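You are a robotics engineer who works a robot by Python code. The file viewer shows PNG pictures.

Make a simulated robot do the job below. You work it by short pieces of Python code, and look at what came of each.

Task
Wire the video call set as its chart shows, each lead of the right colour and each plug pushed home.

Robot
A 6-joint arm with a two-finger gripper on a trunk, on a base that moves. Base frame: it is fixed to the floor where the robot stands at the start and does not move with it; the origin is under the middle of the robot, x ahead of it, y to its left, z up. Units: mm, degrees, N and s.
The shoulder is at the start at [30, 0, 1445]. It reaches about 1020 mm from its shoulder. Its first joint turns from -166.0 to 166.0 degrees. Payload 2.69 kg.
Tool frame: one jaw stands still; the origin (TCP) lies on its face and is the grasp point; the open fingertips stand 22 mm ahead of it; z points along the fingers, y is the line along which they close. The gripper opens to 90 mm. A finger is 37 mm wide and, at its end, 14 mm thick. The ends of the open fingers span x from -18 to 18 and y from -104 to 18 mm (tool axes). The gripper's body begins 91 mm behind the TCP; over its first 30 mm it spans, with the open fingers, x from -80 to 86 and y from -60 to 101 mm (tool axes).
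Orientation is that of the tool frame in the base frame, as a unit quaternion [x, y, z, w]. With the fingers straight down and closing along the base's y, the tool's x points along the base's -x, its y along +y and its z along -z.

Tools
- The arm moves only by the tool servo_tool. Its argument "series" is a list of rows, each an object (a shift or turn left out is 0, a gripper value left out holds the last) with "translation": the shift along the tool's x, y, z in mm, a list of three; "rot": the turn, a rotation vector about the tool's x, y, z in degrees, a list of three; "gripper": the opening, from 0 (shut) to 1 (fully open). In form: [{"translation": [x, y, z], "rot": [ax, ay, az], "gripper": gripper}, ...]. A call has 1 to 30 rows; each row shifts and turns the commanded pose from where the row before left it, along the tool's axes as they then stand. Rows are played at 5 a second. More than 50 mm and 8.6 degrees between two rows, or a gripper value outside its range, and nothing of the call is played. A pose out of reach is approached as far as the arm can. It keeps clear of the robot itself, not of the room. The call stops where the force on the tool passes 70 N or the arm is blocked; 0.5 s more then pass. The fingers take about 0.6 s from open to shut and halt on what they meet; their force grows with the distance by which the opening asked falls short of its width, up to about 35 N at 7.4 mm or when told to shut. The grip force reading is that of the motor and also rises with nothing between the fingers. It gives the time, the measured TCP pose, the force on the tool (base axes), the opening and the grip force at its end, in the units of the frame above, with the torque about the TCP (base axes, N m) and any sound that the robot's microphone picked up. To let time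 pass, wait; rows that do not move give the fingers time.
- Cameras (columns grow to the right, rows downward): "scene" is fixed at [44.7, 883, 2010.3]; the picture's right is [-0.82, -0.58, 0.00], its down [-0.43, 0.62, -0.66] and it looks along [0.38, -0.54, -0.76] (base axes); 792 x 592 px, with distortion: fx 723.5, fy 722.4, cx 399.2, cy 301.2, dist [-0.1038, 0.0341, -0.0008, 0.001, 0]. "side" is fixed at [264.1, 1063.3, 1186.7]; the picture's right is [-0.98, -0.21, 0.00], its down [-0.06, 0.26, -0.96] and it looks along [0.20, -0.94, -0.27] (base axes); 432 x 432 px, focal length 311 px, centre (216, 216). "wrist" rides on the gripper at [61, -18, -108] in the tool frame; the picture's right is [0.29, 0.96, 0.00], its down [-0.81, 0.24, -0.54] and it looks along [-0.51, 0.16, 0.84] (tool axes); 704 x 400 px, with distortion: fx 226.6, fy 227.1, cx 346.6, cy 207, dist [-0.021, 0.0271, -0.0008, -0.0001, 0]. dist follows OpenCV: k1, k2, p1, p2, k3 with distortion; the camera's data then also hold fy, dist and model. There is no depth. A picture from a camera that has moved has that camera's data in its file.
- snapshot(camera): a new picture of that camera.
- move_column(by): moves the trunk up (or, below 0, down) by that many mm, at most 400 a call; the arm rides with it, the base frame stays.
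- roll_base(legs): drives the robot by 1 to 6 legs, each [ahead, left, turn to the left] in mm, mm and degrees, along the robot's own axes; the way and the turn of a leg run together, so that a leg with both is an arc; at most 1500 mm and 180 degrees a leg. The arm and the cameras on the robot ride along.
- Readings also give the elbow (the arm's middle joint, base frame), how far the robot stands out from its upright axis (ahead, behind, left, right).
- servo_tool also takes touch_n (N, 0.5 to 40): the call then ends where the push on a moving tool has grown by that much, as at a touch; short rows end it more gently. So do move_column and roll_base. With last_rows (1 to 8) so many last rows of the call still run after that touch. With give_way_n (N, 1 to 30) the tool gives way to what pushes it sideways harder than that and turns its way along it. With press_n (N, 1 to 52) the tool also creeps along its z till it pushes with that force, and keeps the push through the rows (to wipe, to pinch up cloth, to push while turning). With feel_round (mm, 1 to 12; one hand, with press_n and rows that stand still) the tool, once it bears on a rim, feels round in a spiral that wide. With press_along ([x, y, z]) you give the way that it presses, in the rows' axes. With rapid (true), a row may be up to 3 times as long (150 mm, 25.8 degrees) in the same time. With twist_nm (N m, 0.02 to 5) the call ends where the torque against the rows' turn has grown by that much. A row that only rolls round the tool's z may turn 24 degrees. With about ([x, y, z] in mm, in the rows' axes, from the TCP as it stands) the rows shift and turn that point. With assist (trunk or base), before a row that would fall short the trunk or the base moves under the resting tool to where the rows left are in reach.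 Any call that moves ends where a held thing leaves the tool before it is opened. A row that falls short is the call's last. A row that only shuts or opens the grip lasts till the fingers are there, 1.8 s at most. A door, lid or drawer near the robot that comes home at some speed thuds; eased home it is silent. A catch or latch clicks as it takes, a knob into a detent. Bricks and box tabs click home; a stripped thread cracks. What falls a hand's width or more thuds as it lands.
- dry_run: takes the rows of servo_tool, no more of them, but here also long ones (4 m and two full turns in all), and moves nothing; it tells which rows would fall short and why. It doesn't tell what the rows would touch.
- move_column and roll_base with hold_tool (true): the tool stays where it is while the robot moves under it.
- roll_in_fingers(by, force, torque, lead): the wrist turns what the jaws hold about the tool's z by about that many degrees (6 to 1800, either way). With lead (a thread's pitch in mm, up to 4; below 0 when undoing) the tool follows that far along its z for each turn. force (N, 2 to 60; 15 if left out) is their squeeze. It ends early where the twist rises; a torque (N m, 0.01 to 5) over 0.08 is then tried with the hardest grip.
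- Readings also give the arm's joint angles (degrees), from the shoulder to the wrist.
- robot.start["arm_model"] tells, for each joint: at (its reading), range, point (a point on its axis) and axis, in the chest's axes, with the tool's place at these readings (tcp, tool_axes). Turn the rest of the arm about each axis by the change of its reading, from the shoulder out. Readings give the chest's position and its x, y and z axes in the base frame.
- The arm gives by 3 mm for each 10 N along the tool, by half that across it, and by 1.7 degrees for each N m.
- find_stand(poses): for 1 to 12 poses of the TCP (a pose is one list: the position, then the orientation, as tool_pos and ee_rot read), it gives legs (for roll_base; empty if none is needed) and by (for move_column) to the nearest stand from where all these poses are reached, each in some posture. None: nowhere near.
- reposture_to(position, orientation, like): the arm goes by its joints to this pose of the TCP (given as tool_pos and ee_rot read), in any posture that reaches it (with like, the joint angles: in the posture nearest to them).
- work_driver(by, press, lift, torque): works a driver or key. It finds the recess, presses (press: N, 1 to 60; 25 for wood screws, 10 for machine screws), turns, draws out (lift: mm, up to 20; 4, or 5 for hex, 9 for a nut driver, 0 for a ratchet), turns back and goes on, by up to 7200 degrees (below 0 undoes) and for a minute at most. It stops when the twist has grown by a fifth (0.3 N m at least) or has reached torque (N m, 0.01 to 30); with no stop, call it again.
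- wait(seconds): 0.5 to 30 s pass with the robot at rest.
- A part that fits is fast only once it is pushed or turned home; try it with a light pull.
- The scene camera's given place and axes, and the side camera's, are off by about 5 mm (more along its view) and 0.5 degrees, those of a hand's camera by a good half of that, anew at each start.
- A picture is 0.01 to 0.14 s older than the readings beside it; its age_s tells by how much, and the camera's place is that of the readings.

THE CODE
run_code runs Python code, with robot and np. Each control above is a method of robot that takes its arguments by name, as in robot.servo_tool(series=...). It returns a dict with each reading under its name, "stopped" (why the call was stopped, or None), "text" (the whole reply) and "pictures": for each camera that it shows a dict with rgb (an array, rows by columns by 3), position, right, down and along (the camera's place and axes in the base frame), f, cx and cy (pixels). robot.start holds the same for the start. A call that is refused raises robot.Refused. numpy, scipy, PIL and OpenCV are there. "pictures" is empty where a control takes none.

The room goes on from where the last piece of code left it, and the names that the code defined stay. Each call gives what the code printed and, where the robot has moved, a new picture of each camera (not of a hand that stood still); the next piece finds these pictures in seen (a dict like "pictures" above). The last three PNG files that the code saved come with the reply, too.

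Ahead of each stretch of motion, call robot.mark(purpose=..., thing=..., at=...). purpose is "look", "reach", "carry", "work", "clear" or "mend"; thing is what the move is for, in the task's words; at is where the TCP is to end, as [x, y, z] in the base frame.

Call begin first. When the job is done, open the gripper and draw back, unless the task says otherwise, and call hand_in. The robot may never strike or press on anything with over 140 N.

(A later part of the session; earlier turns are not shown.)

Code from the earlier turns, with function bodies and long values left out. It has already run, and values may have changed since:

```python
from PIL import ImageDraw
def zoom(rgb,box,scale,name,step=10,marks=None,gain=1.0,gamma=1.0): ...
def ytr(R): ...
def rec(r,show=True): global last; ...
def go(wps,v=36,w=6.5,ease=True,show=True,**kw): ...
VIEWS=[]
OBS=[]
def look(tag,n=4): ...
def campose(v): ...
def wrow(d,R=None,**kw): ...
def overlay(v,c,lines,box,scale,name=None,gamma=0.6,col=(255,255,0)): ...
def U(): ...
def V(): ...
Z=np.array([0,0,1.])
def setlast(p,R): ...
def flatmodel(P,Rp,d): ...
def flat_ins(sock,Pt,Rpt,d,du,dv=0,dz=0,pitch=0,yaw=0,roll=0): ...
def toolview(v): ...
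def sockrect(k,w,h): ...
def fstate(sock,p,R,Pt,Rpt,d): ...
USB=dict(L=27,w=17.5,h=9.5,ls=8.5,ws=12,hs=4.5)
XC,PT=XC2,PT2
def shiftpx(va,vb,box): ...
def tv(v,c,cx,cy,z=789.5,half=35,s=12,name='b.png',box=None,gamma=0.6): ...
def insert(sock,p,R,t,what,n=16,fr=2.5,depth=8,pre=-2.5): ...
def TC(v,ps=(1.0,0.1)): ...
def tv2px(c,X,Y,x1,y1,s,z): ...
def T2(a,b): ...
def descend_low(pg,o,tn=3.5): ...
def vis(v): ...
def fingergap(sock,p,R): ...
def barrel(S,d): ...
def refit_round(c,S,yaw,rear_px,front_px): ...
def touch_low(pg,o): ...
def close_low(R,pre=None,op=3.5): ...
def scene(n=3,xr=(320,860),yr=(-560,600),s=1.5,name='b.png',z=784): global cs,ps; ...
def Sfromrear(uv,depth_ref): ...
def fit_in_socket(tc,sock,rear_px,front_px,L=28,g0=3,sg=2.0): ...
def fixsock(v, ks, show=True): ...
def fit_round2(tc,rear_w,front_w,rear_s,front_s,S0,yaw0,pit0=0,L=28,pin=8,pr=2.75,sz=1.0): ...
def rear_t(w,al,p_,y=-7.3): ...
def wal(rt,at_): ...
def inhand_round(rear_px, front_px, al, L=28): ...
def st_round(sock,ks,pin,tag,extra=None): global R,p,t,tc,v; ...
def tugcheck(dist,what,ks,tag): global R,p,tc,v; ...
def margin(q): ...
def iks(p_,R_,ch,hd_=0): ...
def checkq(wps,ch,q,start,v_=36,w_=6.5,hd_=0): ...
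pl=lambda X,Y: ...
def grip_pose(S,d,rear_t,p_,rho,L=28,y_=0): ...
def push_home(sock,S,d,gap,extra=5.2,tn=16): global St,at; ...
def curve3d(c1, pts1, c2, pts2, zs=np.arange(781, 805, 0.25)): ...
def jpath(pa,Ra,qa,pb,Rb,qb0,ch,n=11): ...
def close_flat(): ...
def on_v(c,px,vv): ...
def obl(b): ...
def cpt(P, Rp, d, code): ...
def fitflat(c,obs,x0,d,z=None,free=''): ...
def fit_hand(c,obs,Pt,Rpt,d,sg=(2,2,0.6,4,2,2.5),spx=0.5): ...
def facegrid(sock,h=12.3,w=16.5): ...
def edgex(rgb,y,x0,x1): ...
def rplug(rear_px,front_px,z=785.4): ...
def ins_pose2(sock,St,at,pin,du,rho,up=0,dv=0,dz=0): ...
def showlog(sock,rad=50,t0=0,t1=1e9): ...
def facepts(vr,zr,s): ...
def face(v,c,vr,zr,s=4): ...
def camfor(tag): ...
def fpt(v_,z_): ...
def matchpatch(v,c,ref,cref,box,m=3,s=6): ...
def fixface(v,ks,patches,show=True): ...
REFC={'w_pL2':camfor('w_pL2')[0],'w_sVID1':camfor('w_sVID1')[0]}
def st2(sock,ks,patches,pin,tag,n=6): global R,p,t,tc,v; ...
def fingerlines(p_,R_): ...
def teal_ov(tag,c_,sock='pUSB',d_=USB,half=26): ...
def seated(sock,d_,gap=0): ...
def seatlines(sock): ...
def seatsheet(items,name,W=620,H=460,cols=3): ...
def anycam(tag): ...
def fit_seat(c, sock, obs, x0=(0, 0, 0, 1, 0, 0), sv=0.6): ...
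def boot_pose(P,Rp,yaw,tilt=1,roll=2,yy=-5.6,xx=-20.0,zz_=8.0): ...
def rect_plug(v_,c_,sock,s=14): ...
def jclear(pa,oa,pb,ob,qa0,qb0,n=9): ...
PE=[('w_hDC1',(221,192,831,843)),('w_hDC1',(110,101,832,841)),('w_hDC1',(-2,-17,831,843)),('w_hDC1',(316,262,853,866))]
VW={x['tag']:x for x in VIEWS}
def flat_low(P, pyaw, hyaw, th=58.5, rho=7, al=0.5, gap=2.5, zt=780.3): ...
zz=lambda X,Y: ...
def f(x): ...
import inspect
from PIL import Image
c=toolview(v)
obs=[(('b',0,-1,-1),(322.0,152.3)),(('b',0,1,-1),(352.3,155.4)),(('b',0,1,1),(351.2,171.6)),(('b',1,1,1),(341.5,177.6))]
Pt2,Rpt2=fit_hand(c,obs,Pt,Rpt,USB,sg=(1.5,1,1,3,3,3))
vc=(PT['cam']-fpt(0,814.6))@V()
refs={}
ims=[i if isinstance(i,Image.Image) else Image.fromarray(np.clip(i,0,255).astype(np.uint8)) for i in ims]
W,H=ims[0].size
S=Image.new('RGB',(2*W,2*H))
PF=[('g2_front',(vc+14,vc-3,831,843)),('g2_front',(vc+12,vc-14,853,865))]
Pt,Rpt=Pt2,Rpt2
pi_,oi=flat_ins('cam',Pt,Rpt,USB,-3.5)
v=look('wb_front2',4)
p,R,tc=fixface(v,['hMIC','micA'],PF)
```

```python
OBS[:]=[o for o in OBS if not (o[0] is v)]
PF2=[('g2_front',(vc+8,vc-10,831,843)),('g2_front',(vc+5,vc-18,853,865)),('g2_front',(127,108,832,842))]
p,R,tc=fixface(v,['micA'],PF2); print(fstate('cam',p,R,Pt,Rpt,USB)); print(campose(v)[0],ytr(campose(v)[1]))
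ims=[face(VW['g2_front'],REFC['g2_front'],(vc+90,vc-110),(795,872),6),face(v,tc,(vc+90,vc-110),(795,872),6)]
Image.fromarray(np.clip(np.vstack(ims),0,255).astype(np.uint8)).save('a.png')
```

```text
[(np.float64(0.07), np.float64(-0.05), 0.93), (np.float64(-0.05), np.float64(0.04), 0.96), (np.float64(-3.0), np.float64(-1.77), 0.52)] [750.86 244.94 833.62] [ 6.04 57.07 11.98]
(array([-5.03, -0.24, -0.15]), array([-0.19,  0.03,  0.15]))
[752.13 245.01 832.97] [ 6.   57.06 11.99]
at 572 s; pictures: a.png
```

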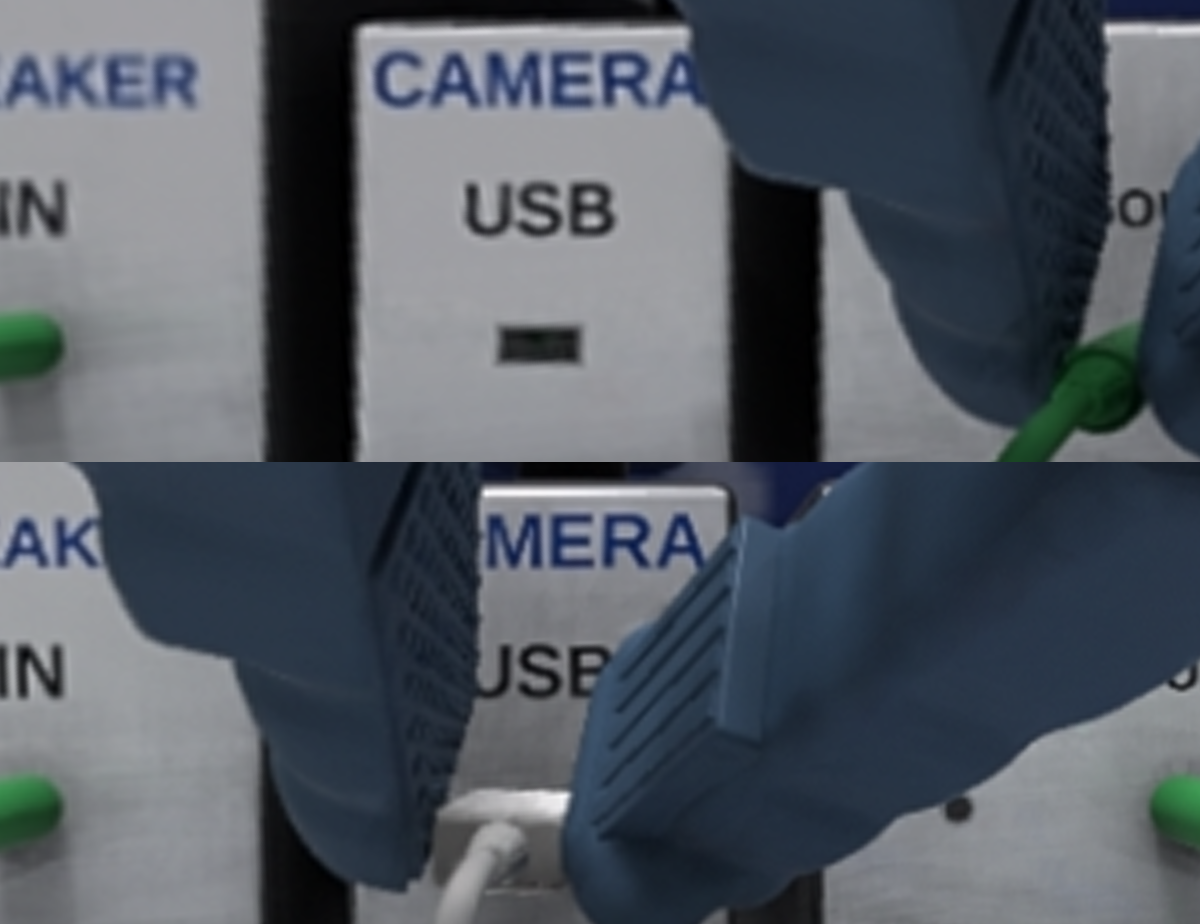

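```python
PF2=[('g2_front',(vc+8,vc-9,831,843)),('g2_front',(vc+4,vc-18,853,865)),('g2_front',(vc+89,vc+77,831,843))]
t,_=fstate('cam',p,R,Pt,Rpt,USB)
setlast(p,R); robot.mark(purpose='work',thing='push white plug into CAMERA USB',at=(p+(8.5-t[0])*U()).tolist())
rows=[wrow(2.5*U()-t[1]*V()-t[2]*Z,R)]+[wrow(1.5*U(),R)]*8
r=rec(robot.servo_tool(series=rows,touch_n=5.5))
def stw(tag):
    global v,p,R,tc,Pt2,Rpt2
    v=look(tag,4); p,R,tc=fixface(v,['micA'],PF2); print(fstate('cam',p,R,Pt,Rpt,USB),fingergap('cam',p,R))
    overlay(v,toolview(v),flatmodel(Pt,Rpt,USB)[:0]+[[cpt(Pt,Rpt,USB,('b',0,-1,1)),cpt(Pt,Rpt,USB,('b',0,1,1)),cpt(Pt,Rpt,USB,('b',1,1,1)),cpt(Pt,Rpt,USB,('b',1,-1,1))],[cpt(Pt,Rpt,USB,('b',0,-1,-1)),cpt(Pt,Rpt,USB,('b',0,1,-1)),cpt(Pt,Rpt,USB,('b',0,1,1))]],(295,125,385,205),12,'a.png',gamma=0.8,col=(255,0,0))
stw('wb_in1')
```

```text
t 573.2 pos [756.7, 246.0, 833.7] ytr [ 5.93 56.68 11.7 ] F [-0.4, -0.5, -1.1] T [-0.02, 0.04, -0.01] w 15.9 ff 30.2 stop stopped in row 5: the force on the tool changed by as much as was asked; the commanded pose now lies on the row's line, as far along as the tool got
   q [-34.3, 57.0, 0.0, 103.1, 28.0, -39.4, 3.2]
   > joints allow a turn about the tool's z of: [170.0, -170.0]
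   > stopped in row 5: the force on the tool changed by as much as was asked; the commanded pose now lies on the row's line, as far along as the tool got
[(np.float64(0.03), np.float64(0.04), 0.95), (np.float64(-0.05), np.float64(-0.01), 0.96), (np.float64(0.07), np.float64(-0.07), 0.96)] [755.98 245.34 834.31] [ 5.86 56.53 11.78]
(array([-0.08, -0.19,  0.24]), array([-0.27,  0.53, -0.09])) 10.333406273911324
at 573 s; pictures: scene, wrist, side, a.png
```

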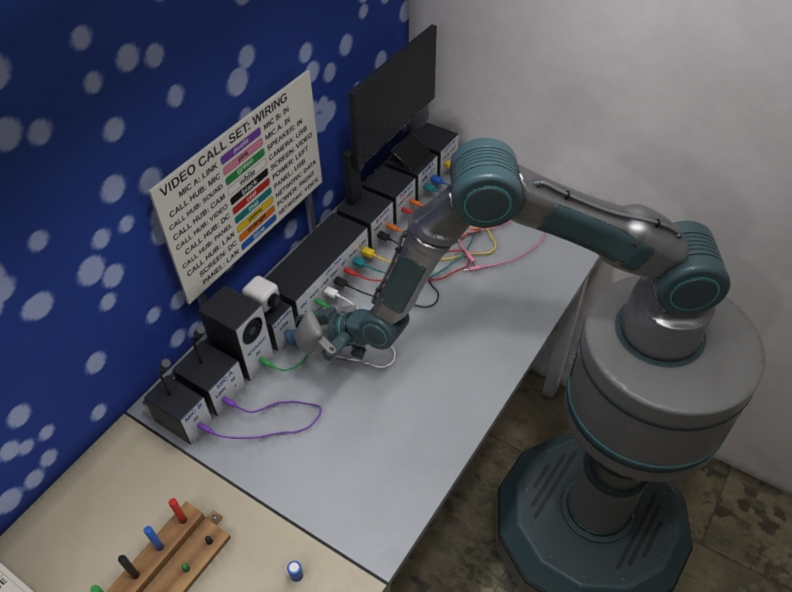

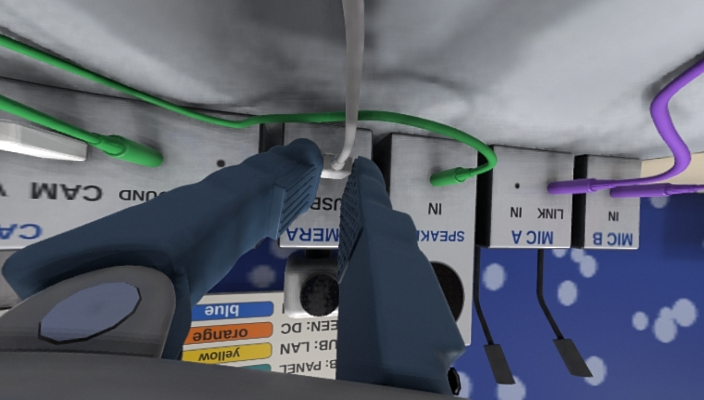

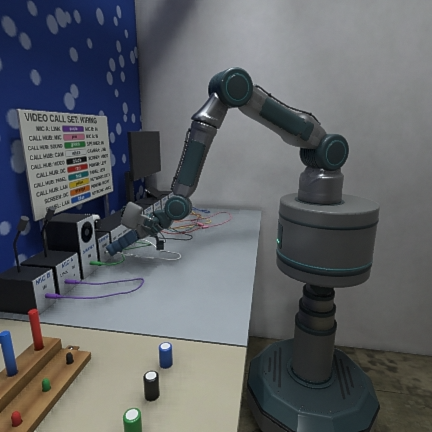

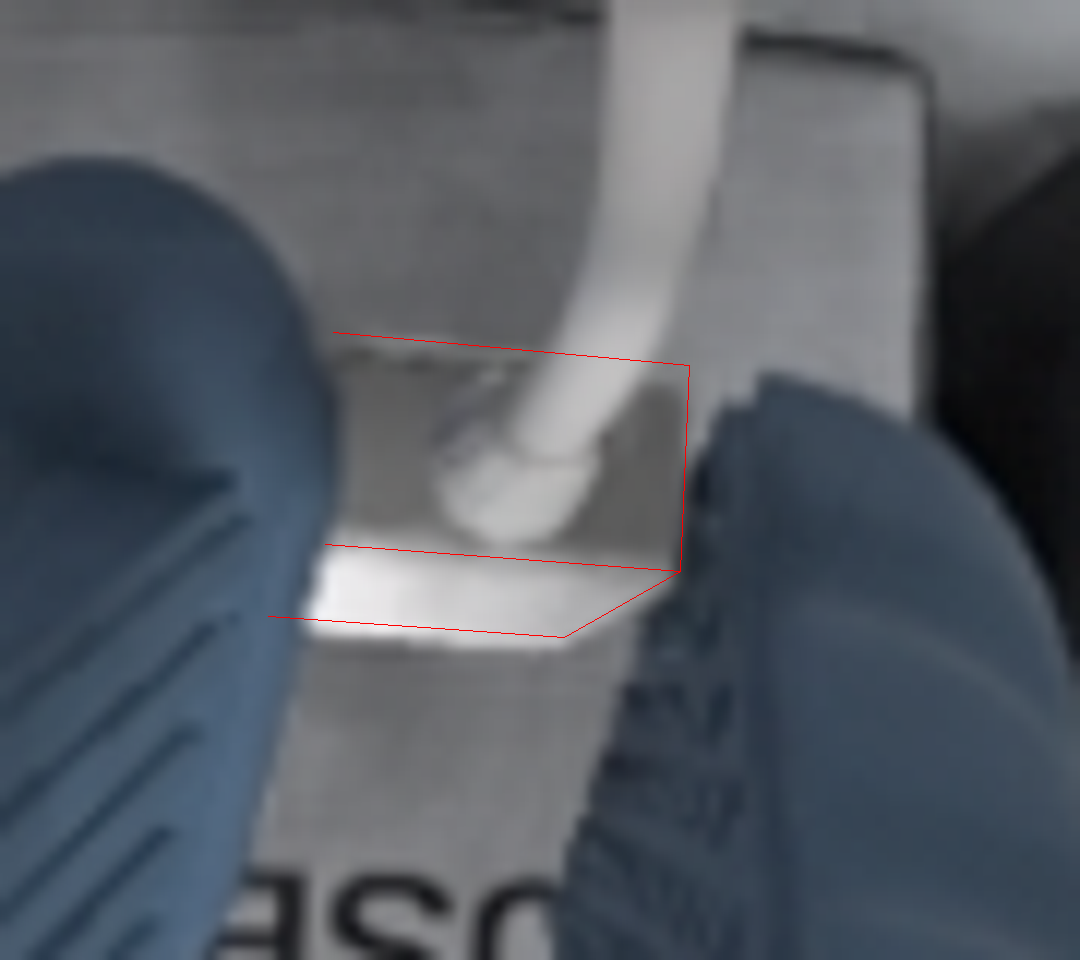

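```python
r=rec(robot.wait(seconds=0.6))
v0=VW['wb_front2'] if 'wb_front2' in VW else [x for x in VIEWS if x['tag']=='wb_front2'][0]
VW={x['tag']:x for x in VIEWS}
ims=[]
for t in ['wb_closed','wb_front','wb_front2','wb_in1']:
    a=VW[t]['rgb'][145:185,312:360].astype(float); a=(a-a.min())/(np.percentile(a,99)-a.min()); 
    im=Image.fromarray((np.clip(a,0,1)**0.8*255).astype(np.uint8)).resize((48*13,40*13),Image.BICUBIC)
    d=ImageDraw.Draw(im)
    for y in (153,163,170,177): d.line([(0,(y-145+.5)*13),(624,(y-145+.5)*13)],fill=(255,0,0))
    for x in (337,351): d.line([((x-312+.5)*13,0),((x-312+.5)*13,520)],fill=(255,0,0))
    ims.append(im)
S=Image.new('RGB',(1248,1040))
for i,im in enumerate(ims): S.paste(im,((i%2)*624,(i//2)*520))
S.save('a.png')
```

```text
t 573.8 pos [756.6, 246.0, 833.6] ytr [ 5.86 56.84 12.  ] F [-1.1, -1.2, -1.6] T [-0.01, 0.04, -0.03] w 15.9 ff 30.2 stop None
   q [-34.3, 57.2, 0.0, 103.2, 27.9, -39.9, 3.5]
   > mean force: [-0.26, -0.1, -1.13]
at 574 s; pictures: scene, wrist, side, a.png
```

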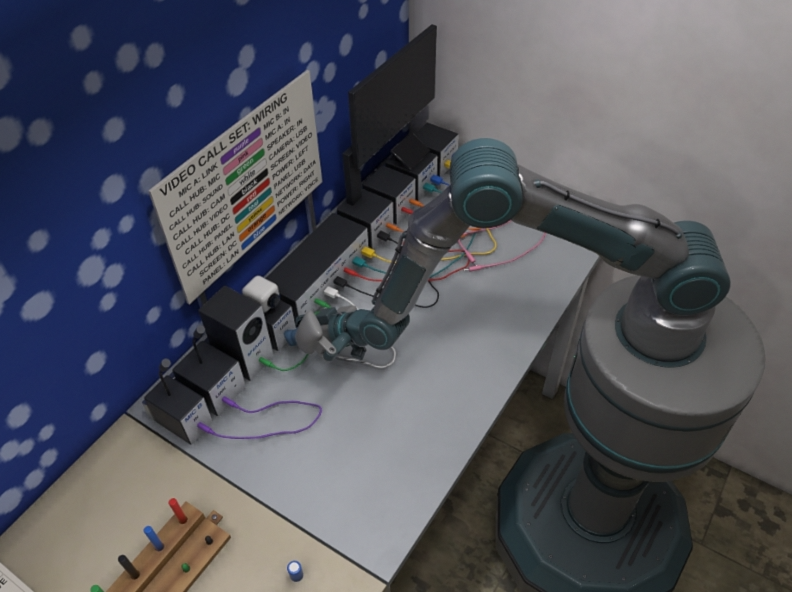

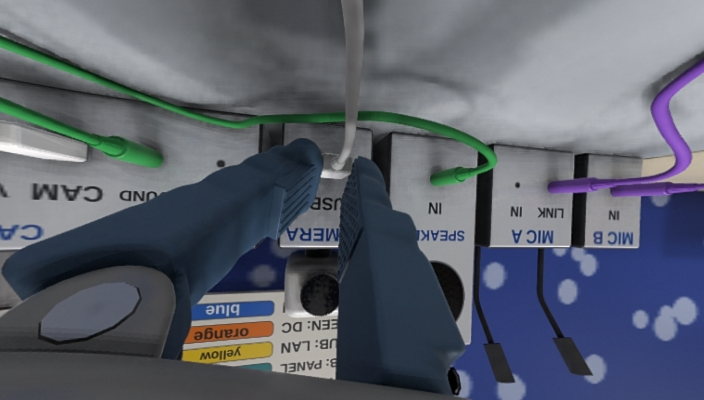

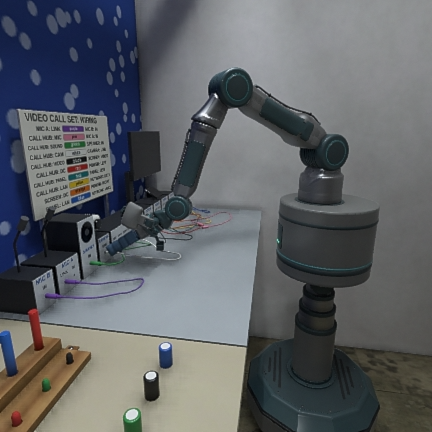

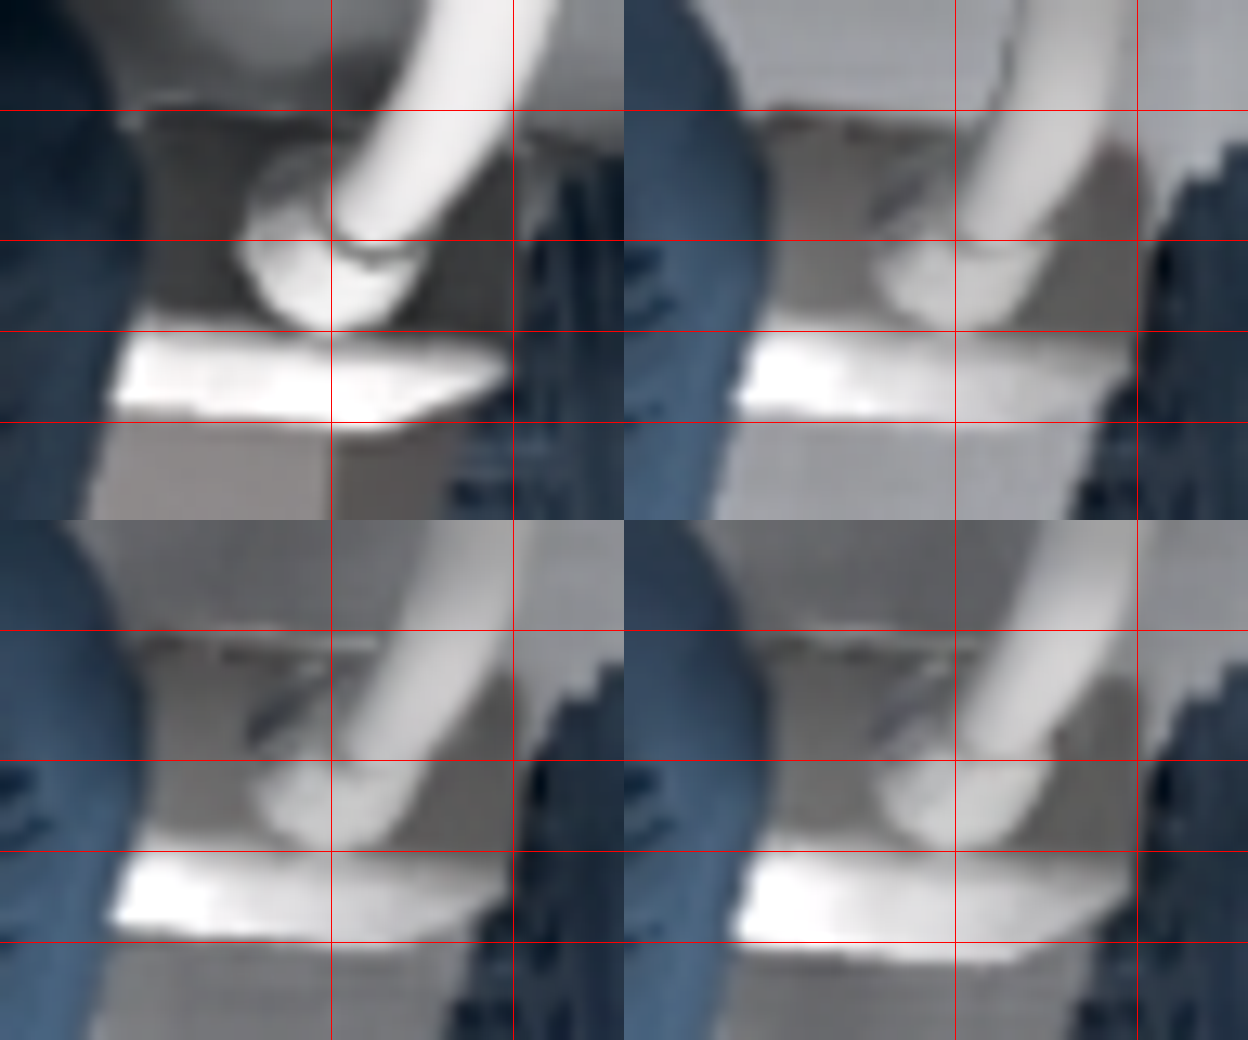

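```python
robot.mark(purpose='work',thing='push white plug home in CAMERA USB',at=(p+8.5*U()).tolist())
rows=[wrow(1.3*U()-0.25*Z,R)]+[wrow(1.3*U()-0.05*Z,R)]*8
r=rec(robot.servo_tool(series=rows,touch_n=14))
stw('wb_in2')
```

```text
t 575.9 pos [763.0, 245.6, 834.8] ytr [ 5.87 56.52 11.85] F [-10.2, -1.0, 0.5] T [0.0, 0.17, -0.04] w 15.9 ff 29.8 stop None
   q [-33.8, 57.5, 0.0, 101.8, 27.8, -38.5, 3.0]
   > joints allow a turn about the tool's z of: [170.0, -170.0]
   > heard: snap
[(np.float64(0.02), np.float64(0.03), 0.94), (np.float64(-0.01), np.float64(-0.01), 0.95), (np.float64(0.01), np.float64(-0.04), 0.93)] [762.02 245.47 834.34] [ 5.86 56.48 11.89]
(array([ 5.95, -0.28,  0.22]), array([-0.26,  0.6 ,  0.01])) 4.2864300166650295
at 576 s; pictures: scene, wrist, side, a.png
```

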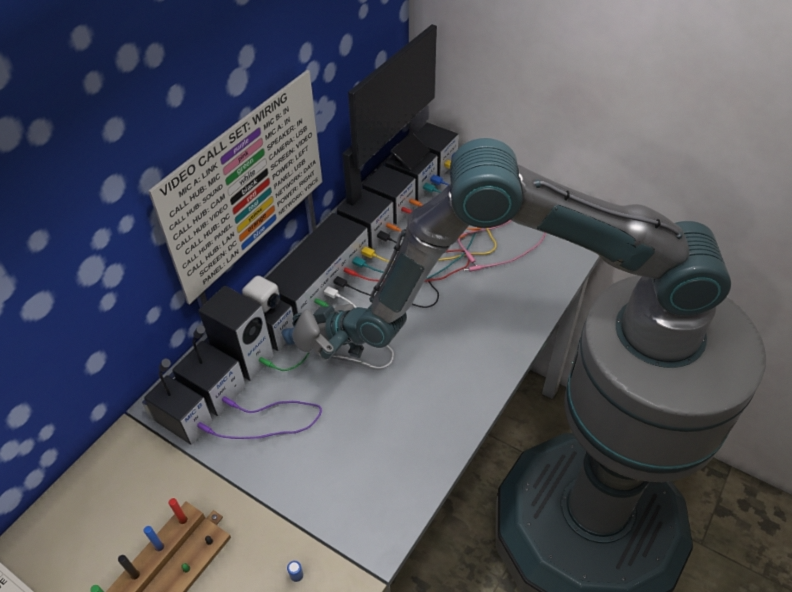

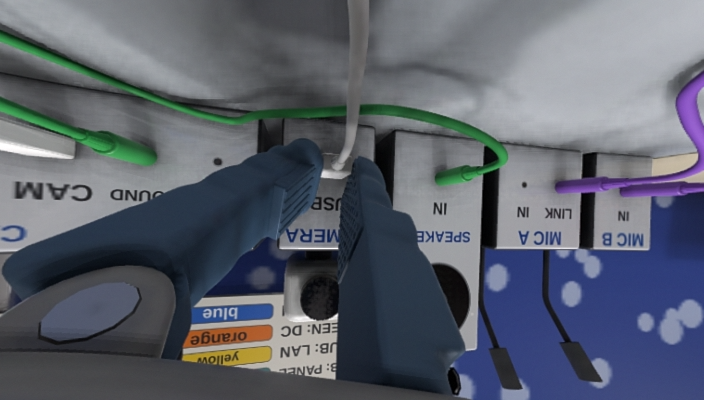

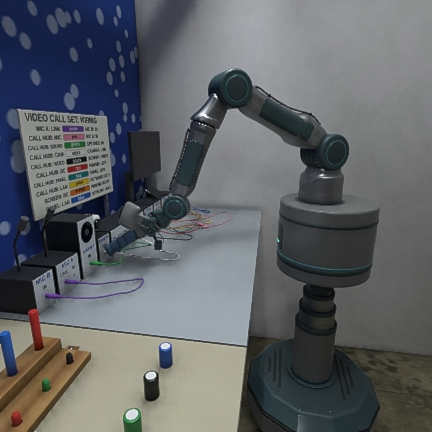

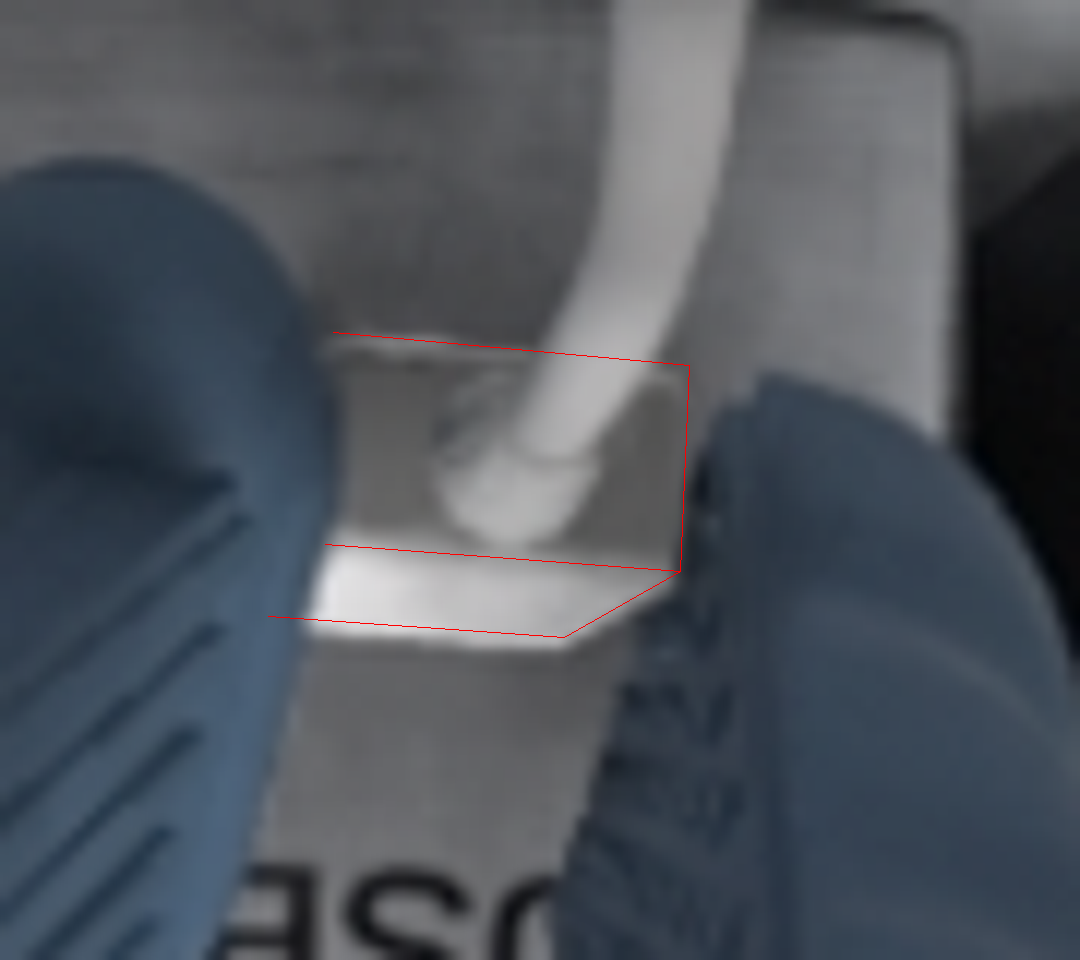

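```python
p_a=p.copy()
r=rec(robot.servo_tool(series=[wrow(1.1*U()-0.15*Z,R)]*3+[{},{}]))
stw('wb_in3'); print('moved',(p-p_a)@U())
```

```text
t 577.0 pos [763.2, 245.6, 834.4] ytr [ 5.8  56.31 11.77] F [-20.1, -1.8, 4.5] T [-0.04, 0.2, -0.03] w 15.3 ff 29.8 stop None
   q [-33.7, 57.6, 0.0, 101.4, 27.8, -37.9, 2.8]
   > mean force: [-20.71, -1.82, 4.02]
   > joints allow a turn about the tool's z of: [170.0, -170.0]
[(np.float64(0.02), np.float64(0.0), 0.95), (np.float64(-0.03), np.float64(-0.02), 0.95), (np.float64(0.03), np.float64(-0.01), 0.94)] [762.17 245.51 833.93] [ 5.91 56.3  11.86]
(array([ 6.05, -0.2 , -0.3 ]), array([-0.17,  0.77, -0.02])) 4.134914305911293
moved 0.15031098977748636
at 577 s; pictures: scene, wrist, side, a.png
```

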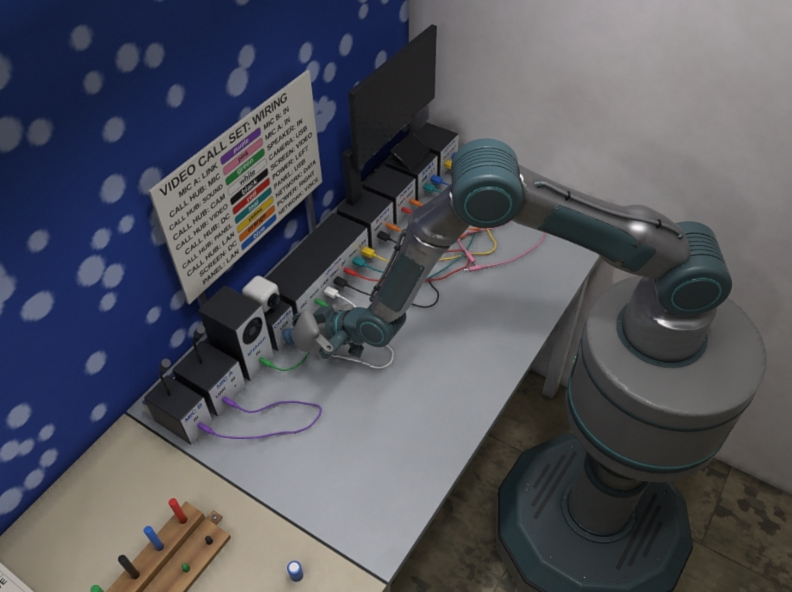

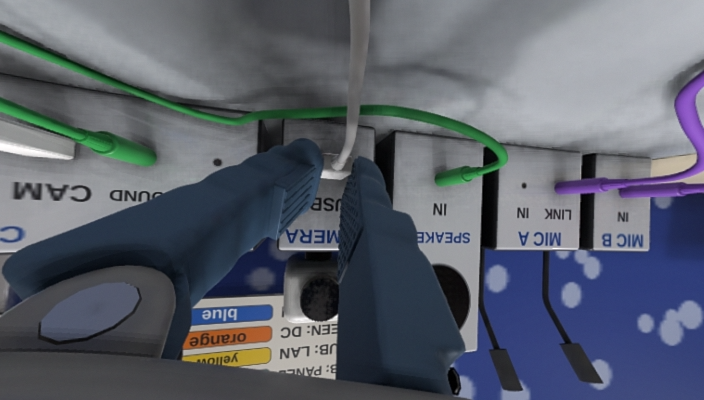

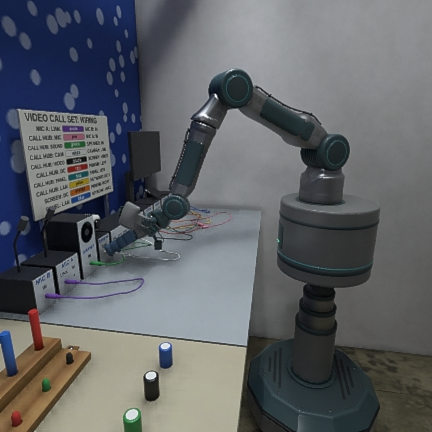

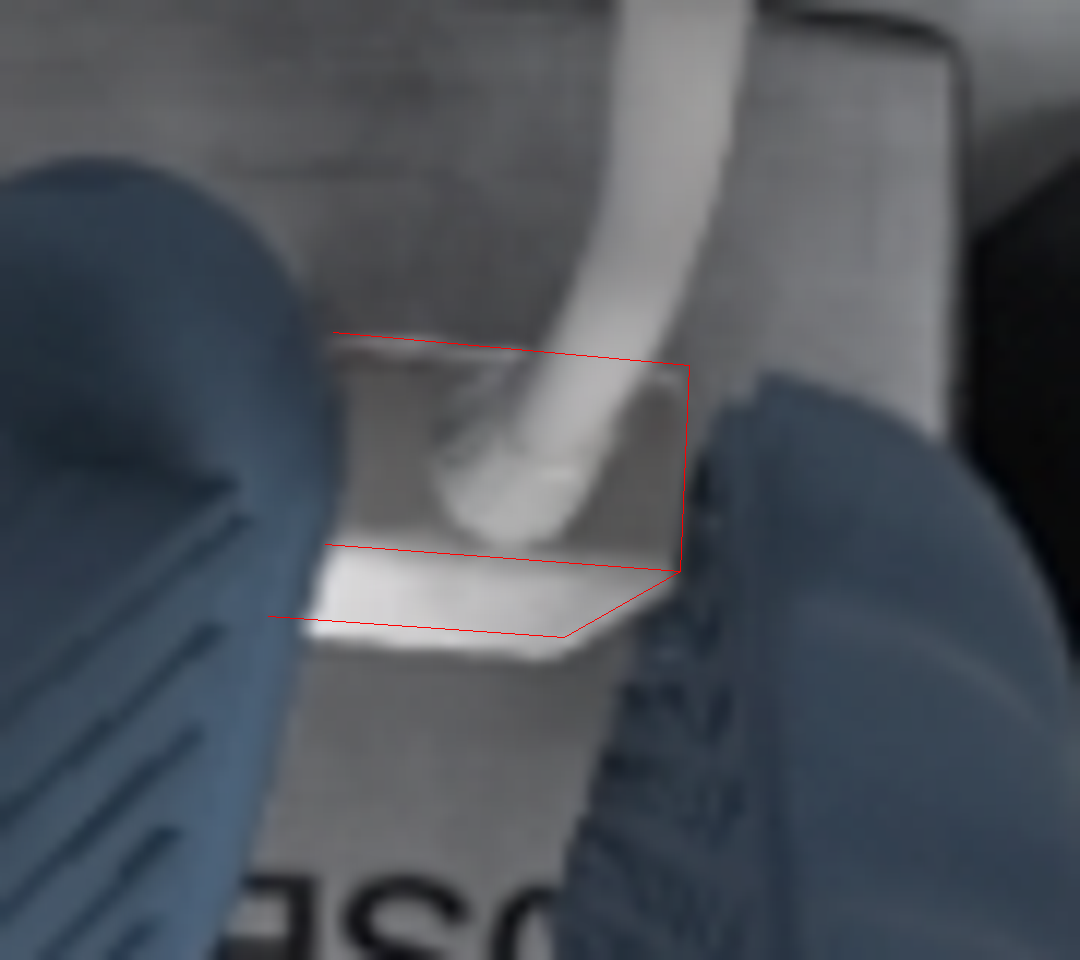

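```python
robot.mark(purpose='work',thing='light pull on white plug in CAMERA USB',at=p.tolist())
r=rec(robot.servo_tool(series=[wrow(-2.6*U()+0.6*Z-0.15*V(),R)]*2+[{},{},{}]))
stw('wb_in4'); print('moved',(p-p_a)@U())
```

```text
t 578.1 pos [763.1, 245.5, 834.4] ytr [ 5.96 56.43 11.81] F [-9.2, 1.4, -0.5] T [0.02, 0.2, -0.01] w 16.0 ff 29.9 stop None
   q [-33.8, 57.4, 0.0, 101.9, 27.6, -38.4, 3.1]
   > mean force: [-10.45, 0.67, -0.26]
   > joints allow a turn about the tool's z of: [170.0, -170.0]
[(np.float64(0.02), np.float64(-0.01), 0.95), (np.float64(-0.02), np.float64(-0.0), 0.96), (np.float64(0.04), np.float64(-0.03), 0.93)] [762.06 245.43 833.9 ] [ 5.92 56.44 11.93]
(array([ 5.98, -0.26, -0.25]), array([-0.18,  0.64,  0.05])) 4.250463396516147
moved 0.037040175021031144
at 578 s; pictures: scene, wrist, side, a.png
```

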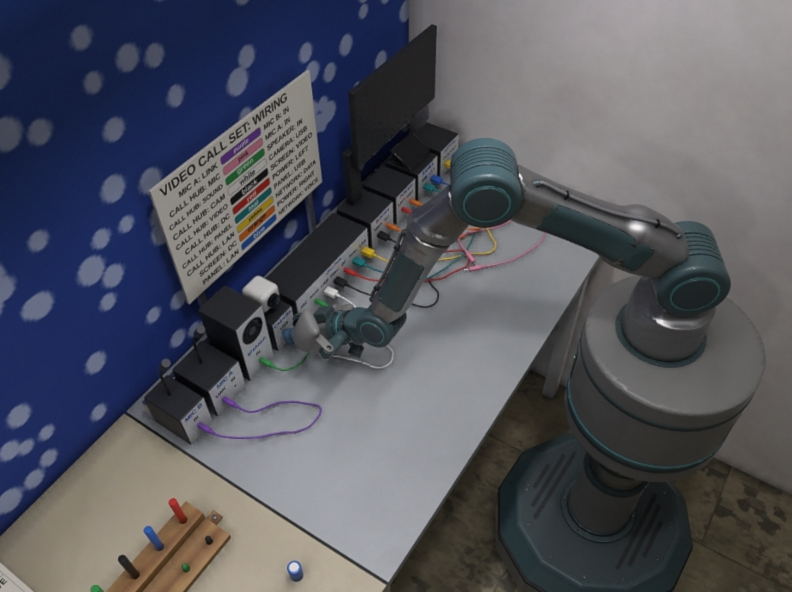

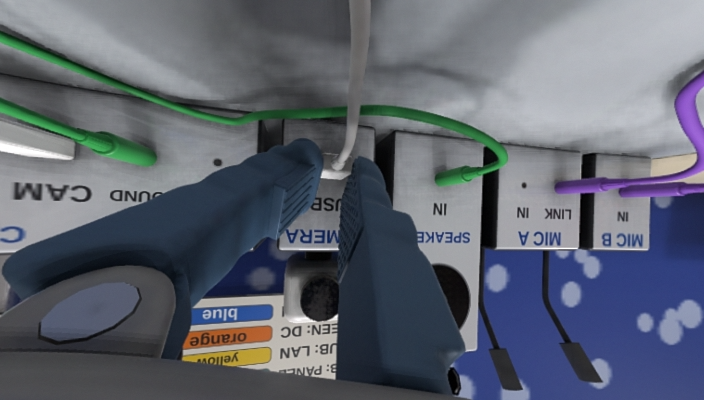

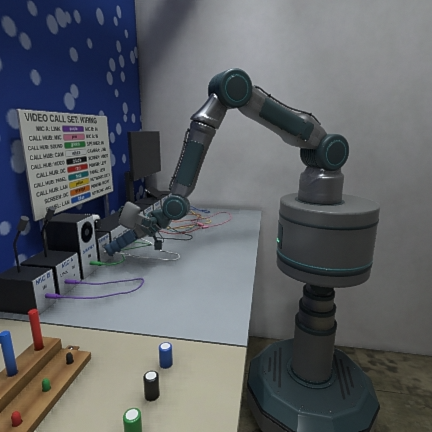

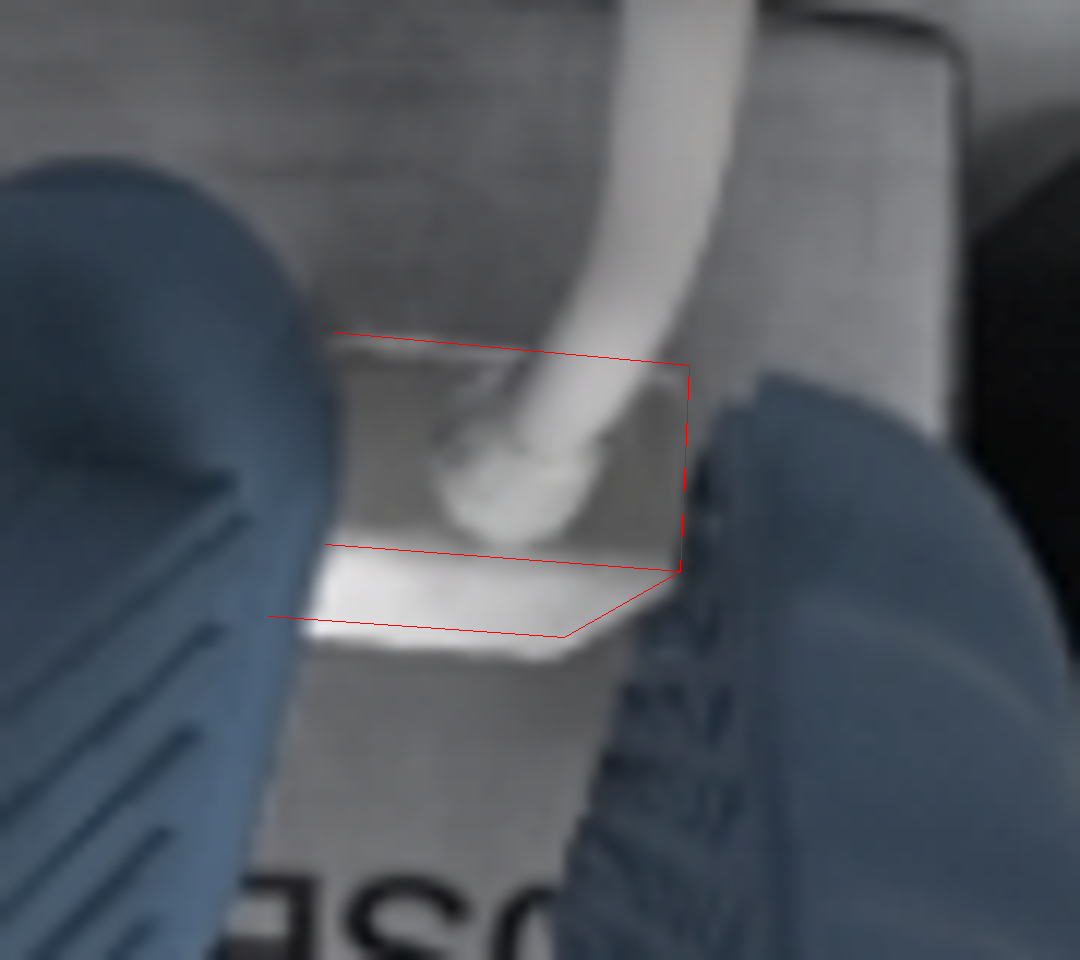

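```python
r=rec(robot.servo_tool(series=[wrow(-2.3*U()+0.3*Z+0.05*V(),R)]*2+[{},{},{}]))
stw('wb_in5'); print('moved',(p-p_a)@U())
```

```text
t 579.2 pos [763.0, 245.4, 834.8] ytr [ 5.86 56.84 12.  ] F [2.0, 0.8, -2.8] T [0.05, 0.07, -0.01] w 16.0 ff 30.3 stop None
   q [-33.9, 57.3, 0.0, 102.3, 27.5, -39.2, 3.4]
   > mean force: [1.29, 0.81, -3.28]
   > joints allow a turn about the tool's z of: [170.0, -170.0]
[(np.float64(-0.0), np.float64(0.01), 0.95), (np.float64(-0.02), np.float64(0.02), 0.96), (np.float64(0.03), np.float64(-0.11), 0.93)] [761.87 245.31 834.3 ] [ 5.84 56.78 12.06]
(array([ 5.87, -0.41,  0.34]), array([-0.33,  0.31,  0.21])) 4.456085936253136
moved -0.16520485925788542
at 579 s; pictures: scene, wrist, side, a.png
```

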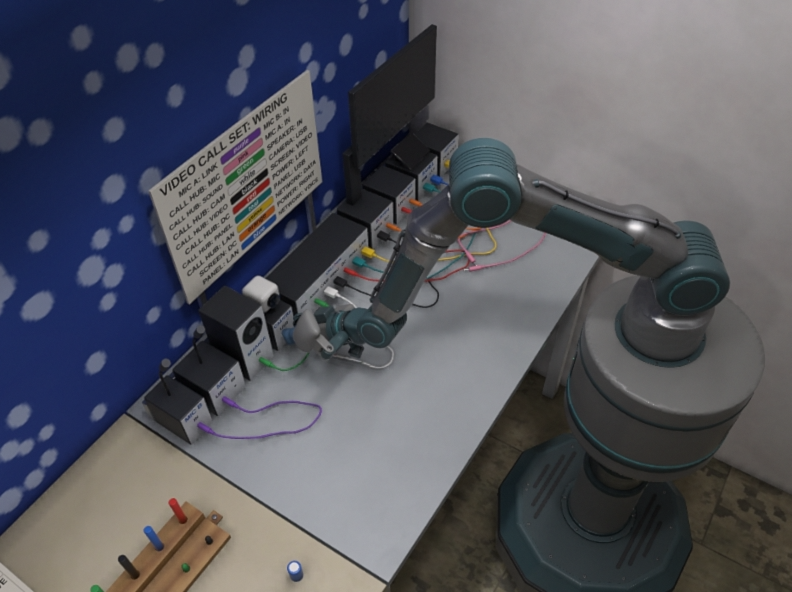

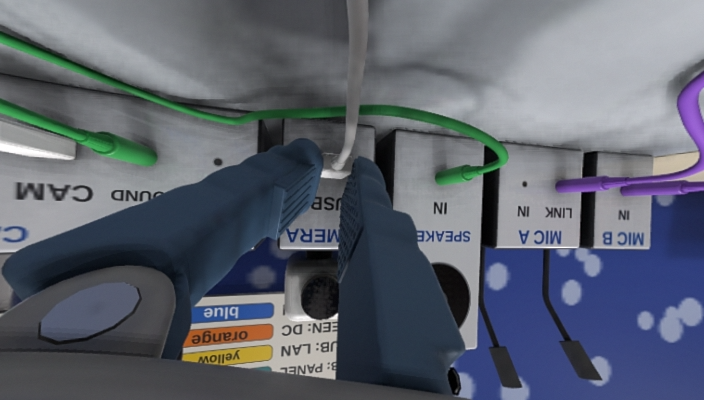

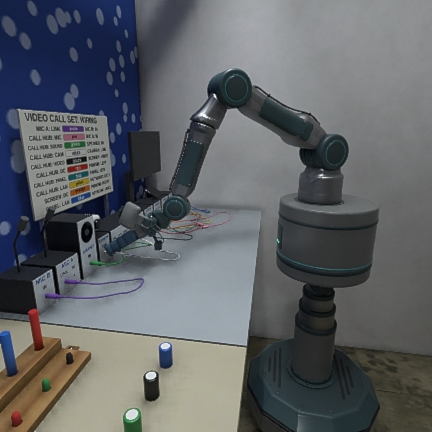

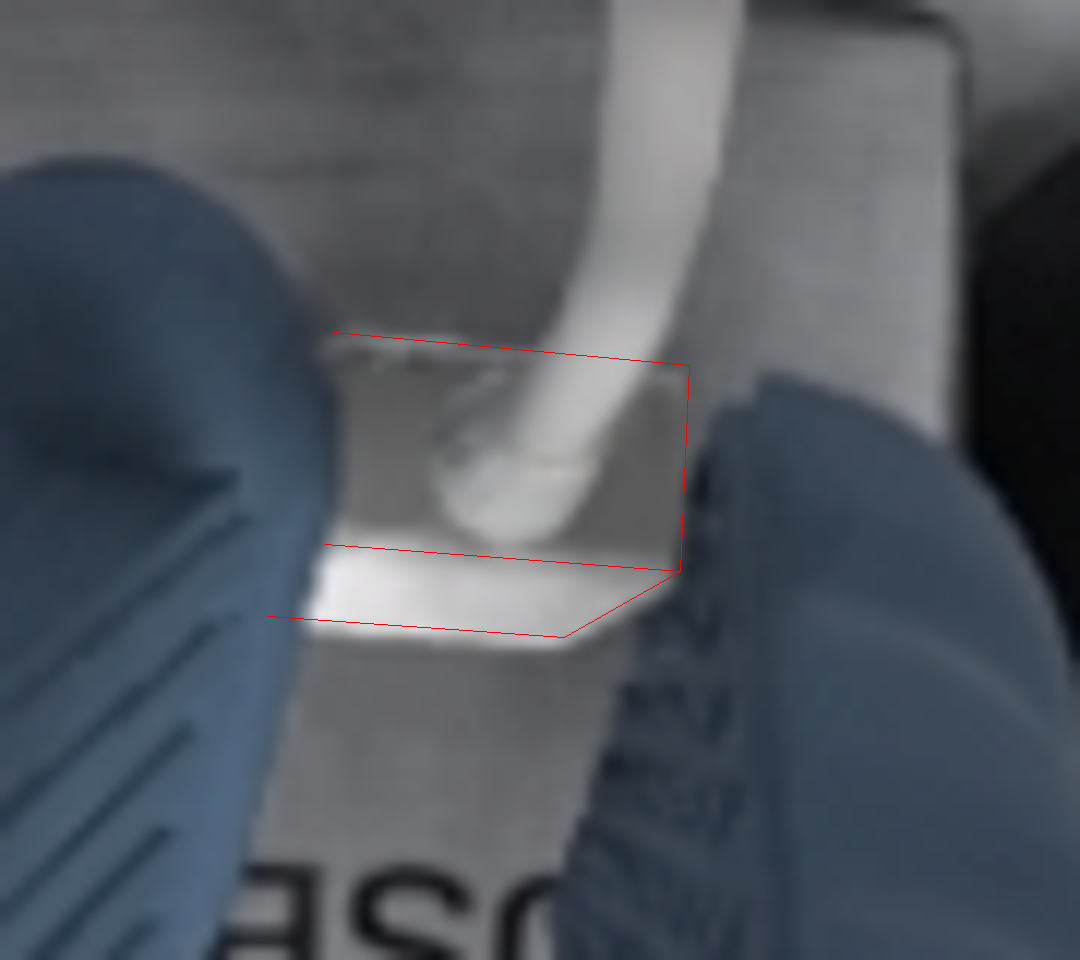

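```python
robot.mark(purpose='clear',thing='white plug in CAMERA USB',at=(p+[-25,0,45]).tolist())
r=rec(robot.servo_tool(series=[wrow(1.6*U()-0.7*Z,R),{'gripper':23/90}]))
v=look('wb_open',3); p,R,tc=fixface(v,['micA'],PF2[1:]); setlast(p,R)
r=go([(p+2.2*V()-1*U()+2*Z,None),(p+2.5*V()-6*U()+20*Z,None),(p-35*U()-10*V()+50*Z,(3,55,8))],v=22,w=4)
v=look('wb_rel',4)
scene(6,(380,820),(-500,-60),2.4)
```

```text
t 579.9 pos [762.3, 245.9, 834.9] ytr [ 6.37 56.79 11.99] F [-0.9, 1.5, -0.7] T [0.0, 0.01, 0.0] w 22.9 ff 0.1 stop None
   q [-33.7, 57.3, 0.0, 102.3, 26.6, -39.0, 3.7]
   > joints allow a turn about the tool's z of: [170.0, -170.0]
[(np.float64(-0.01), np.float64(0.05), 0.96), (np.float64(0.05), np.float64(-0.12), 0.93)] [762.04 245.61 835.16] [ 6.32 56.77 12.07]
t 581.5 pos [727.8, 234.1, 884.0] ytr [ 2.83 55.47  7.58] F [0.1, -0.2, -0.4] T [-0.01, 0.0, 0.02] w 22.9 ff 0.1 stop None
   q [-36.8, 48.9, 0.0, 109.3, 40.3, -37.7, -7.5]
   > joints allow a turn about the tool's z of: [180.0, -160.0]
   rows 6 err [ 0.3  -0.02 -1.16] [-0.17  0.47 -0.42]
at 582 s; pictures: scene, wrist, side, b.png
```

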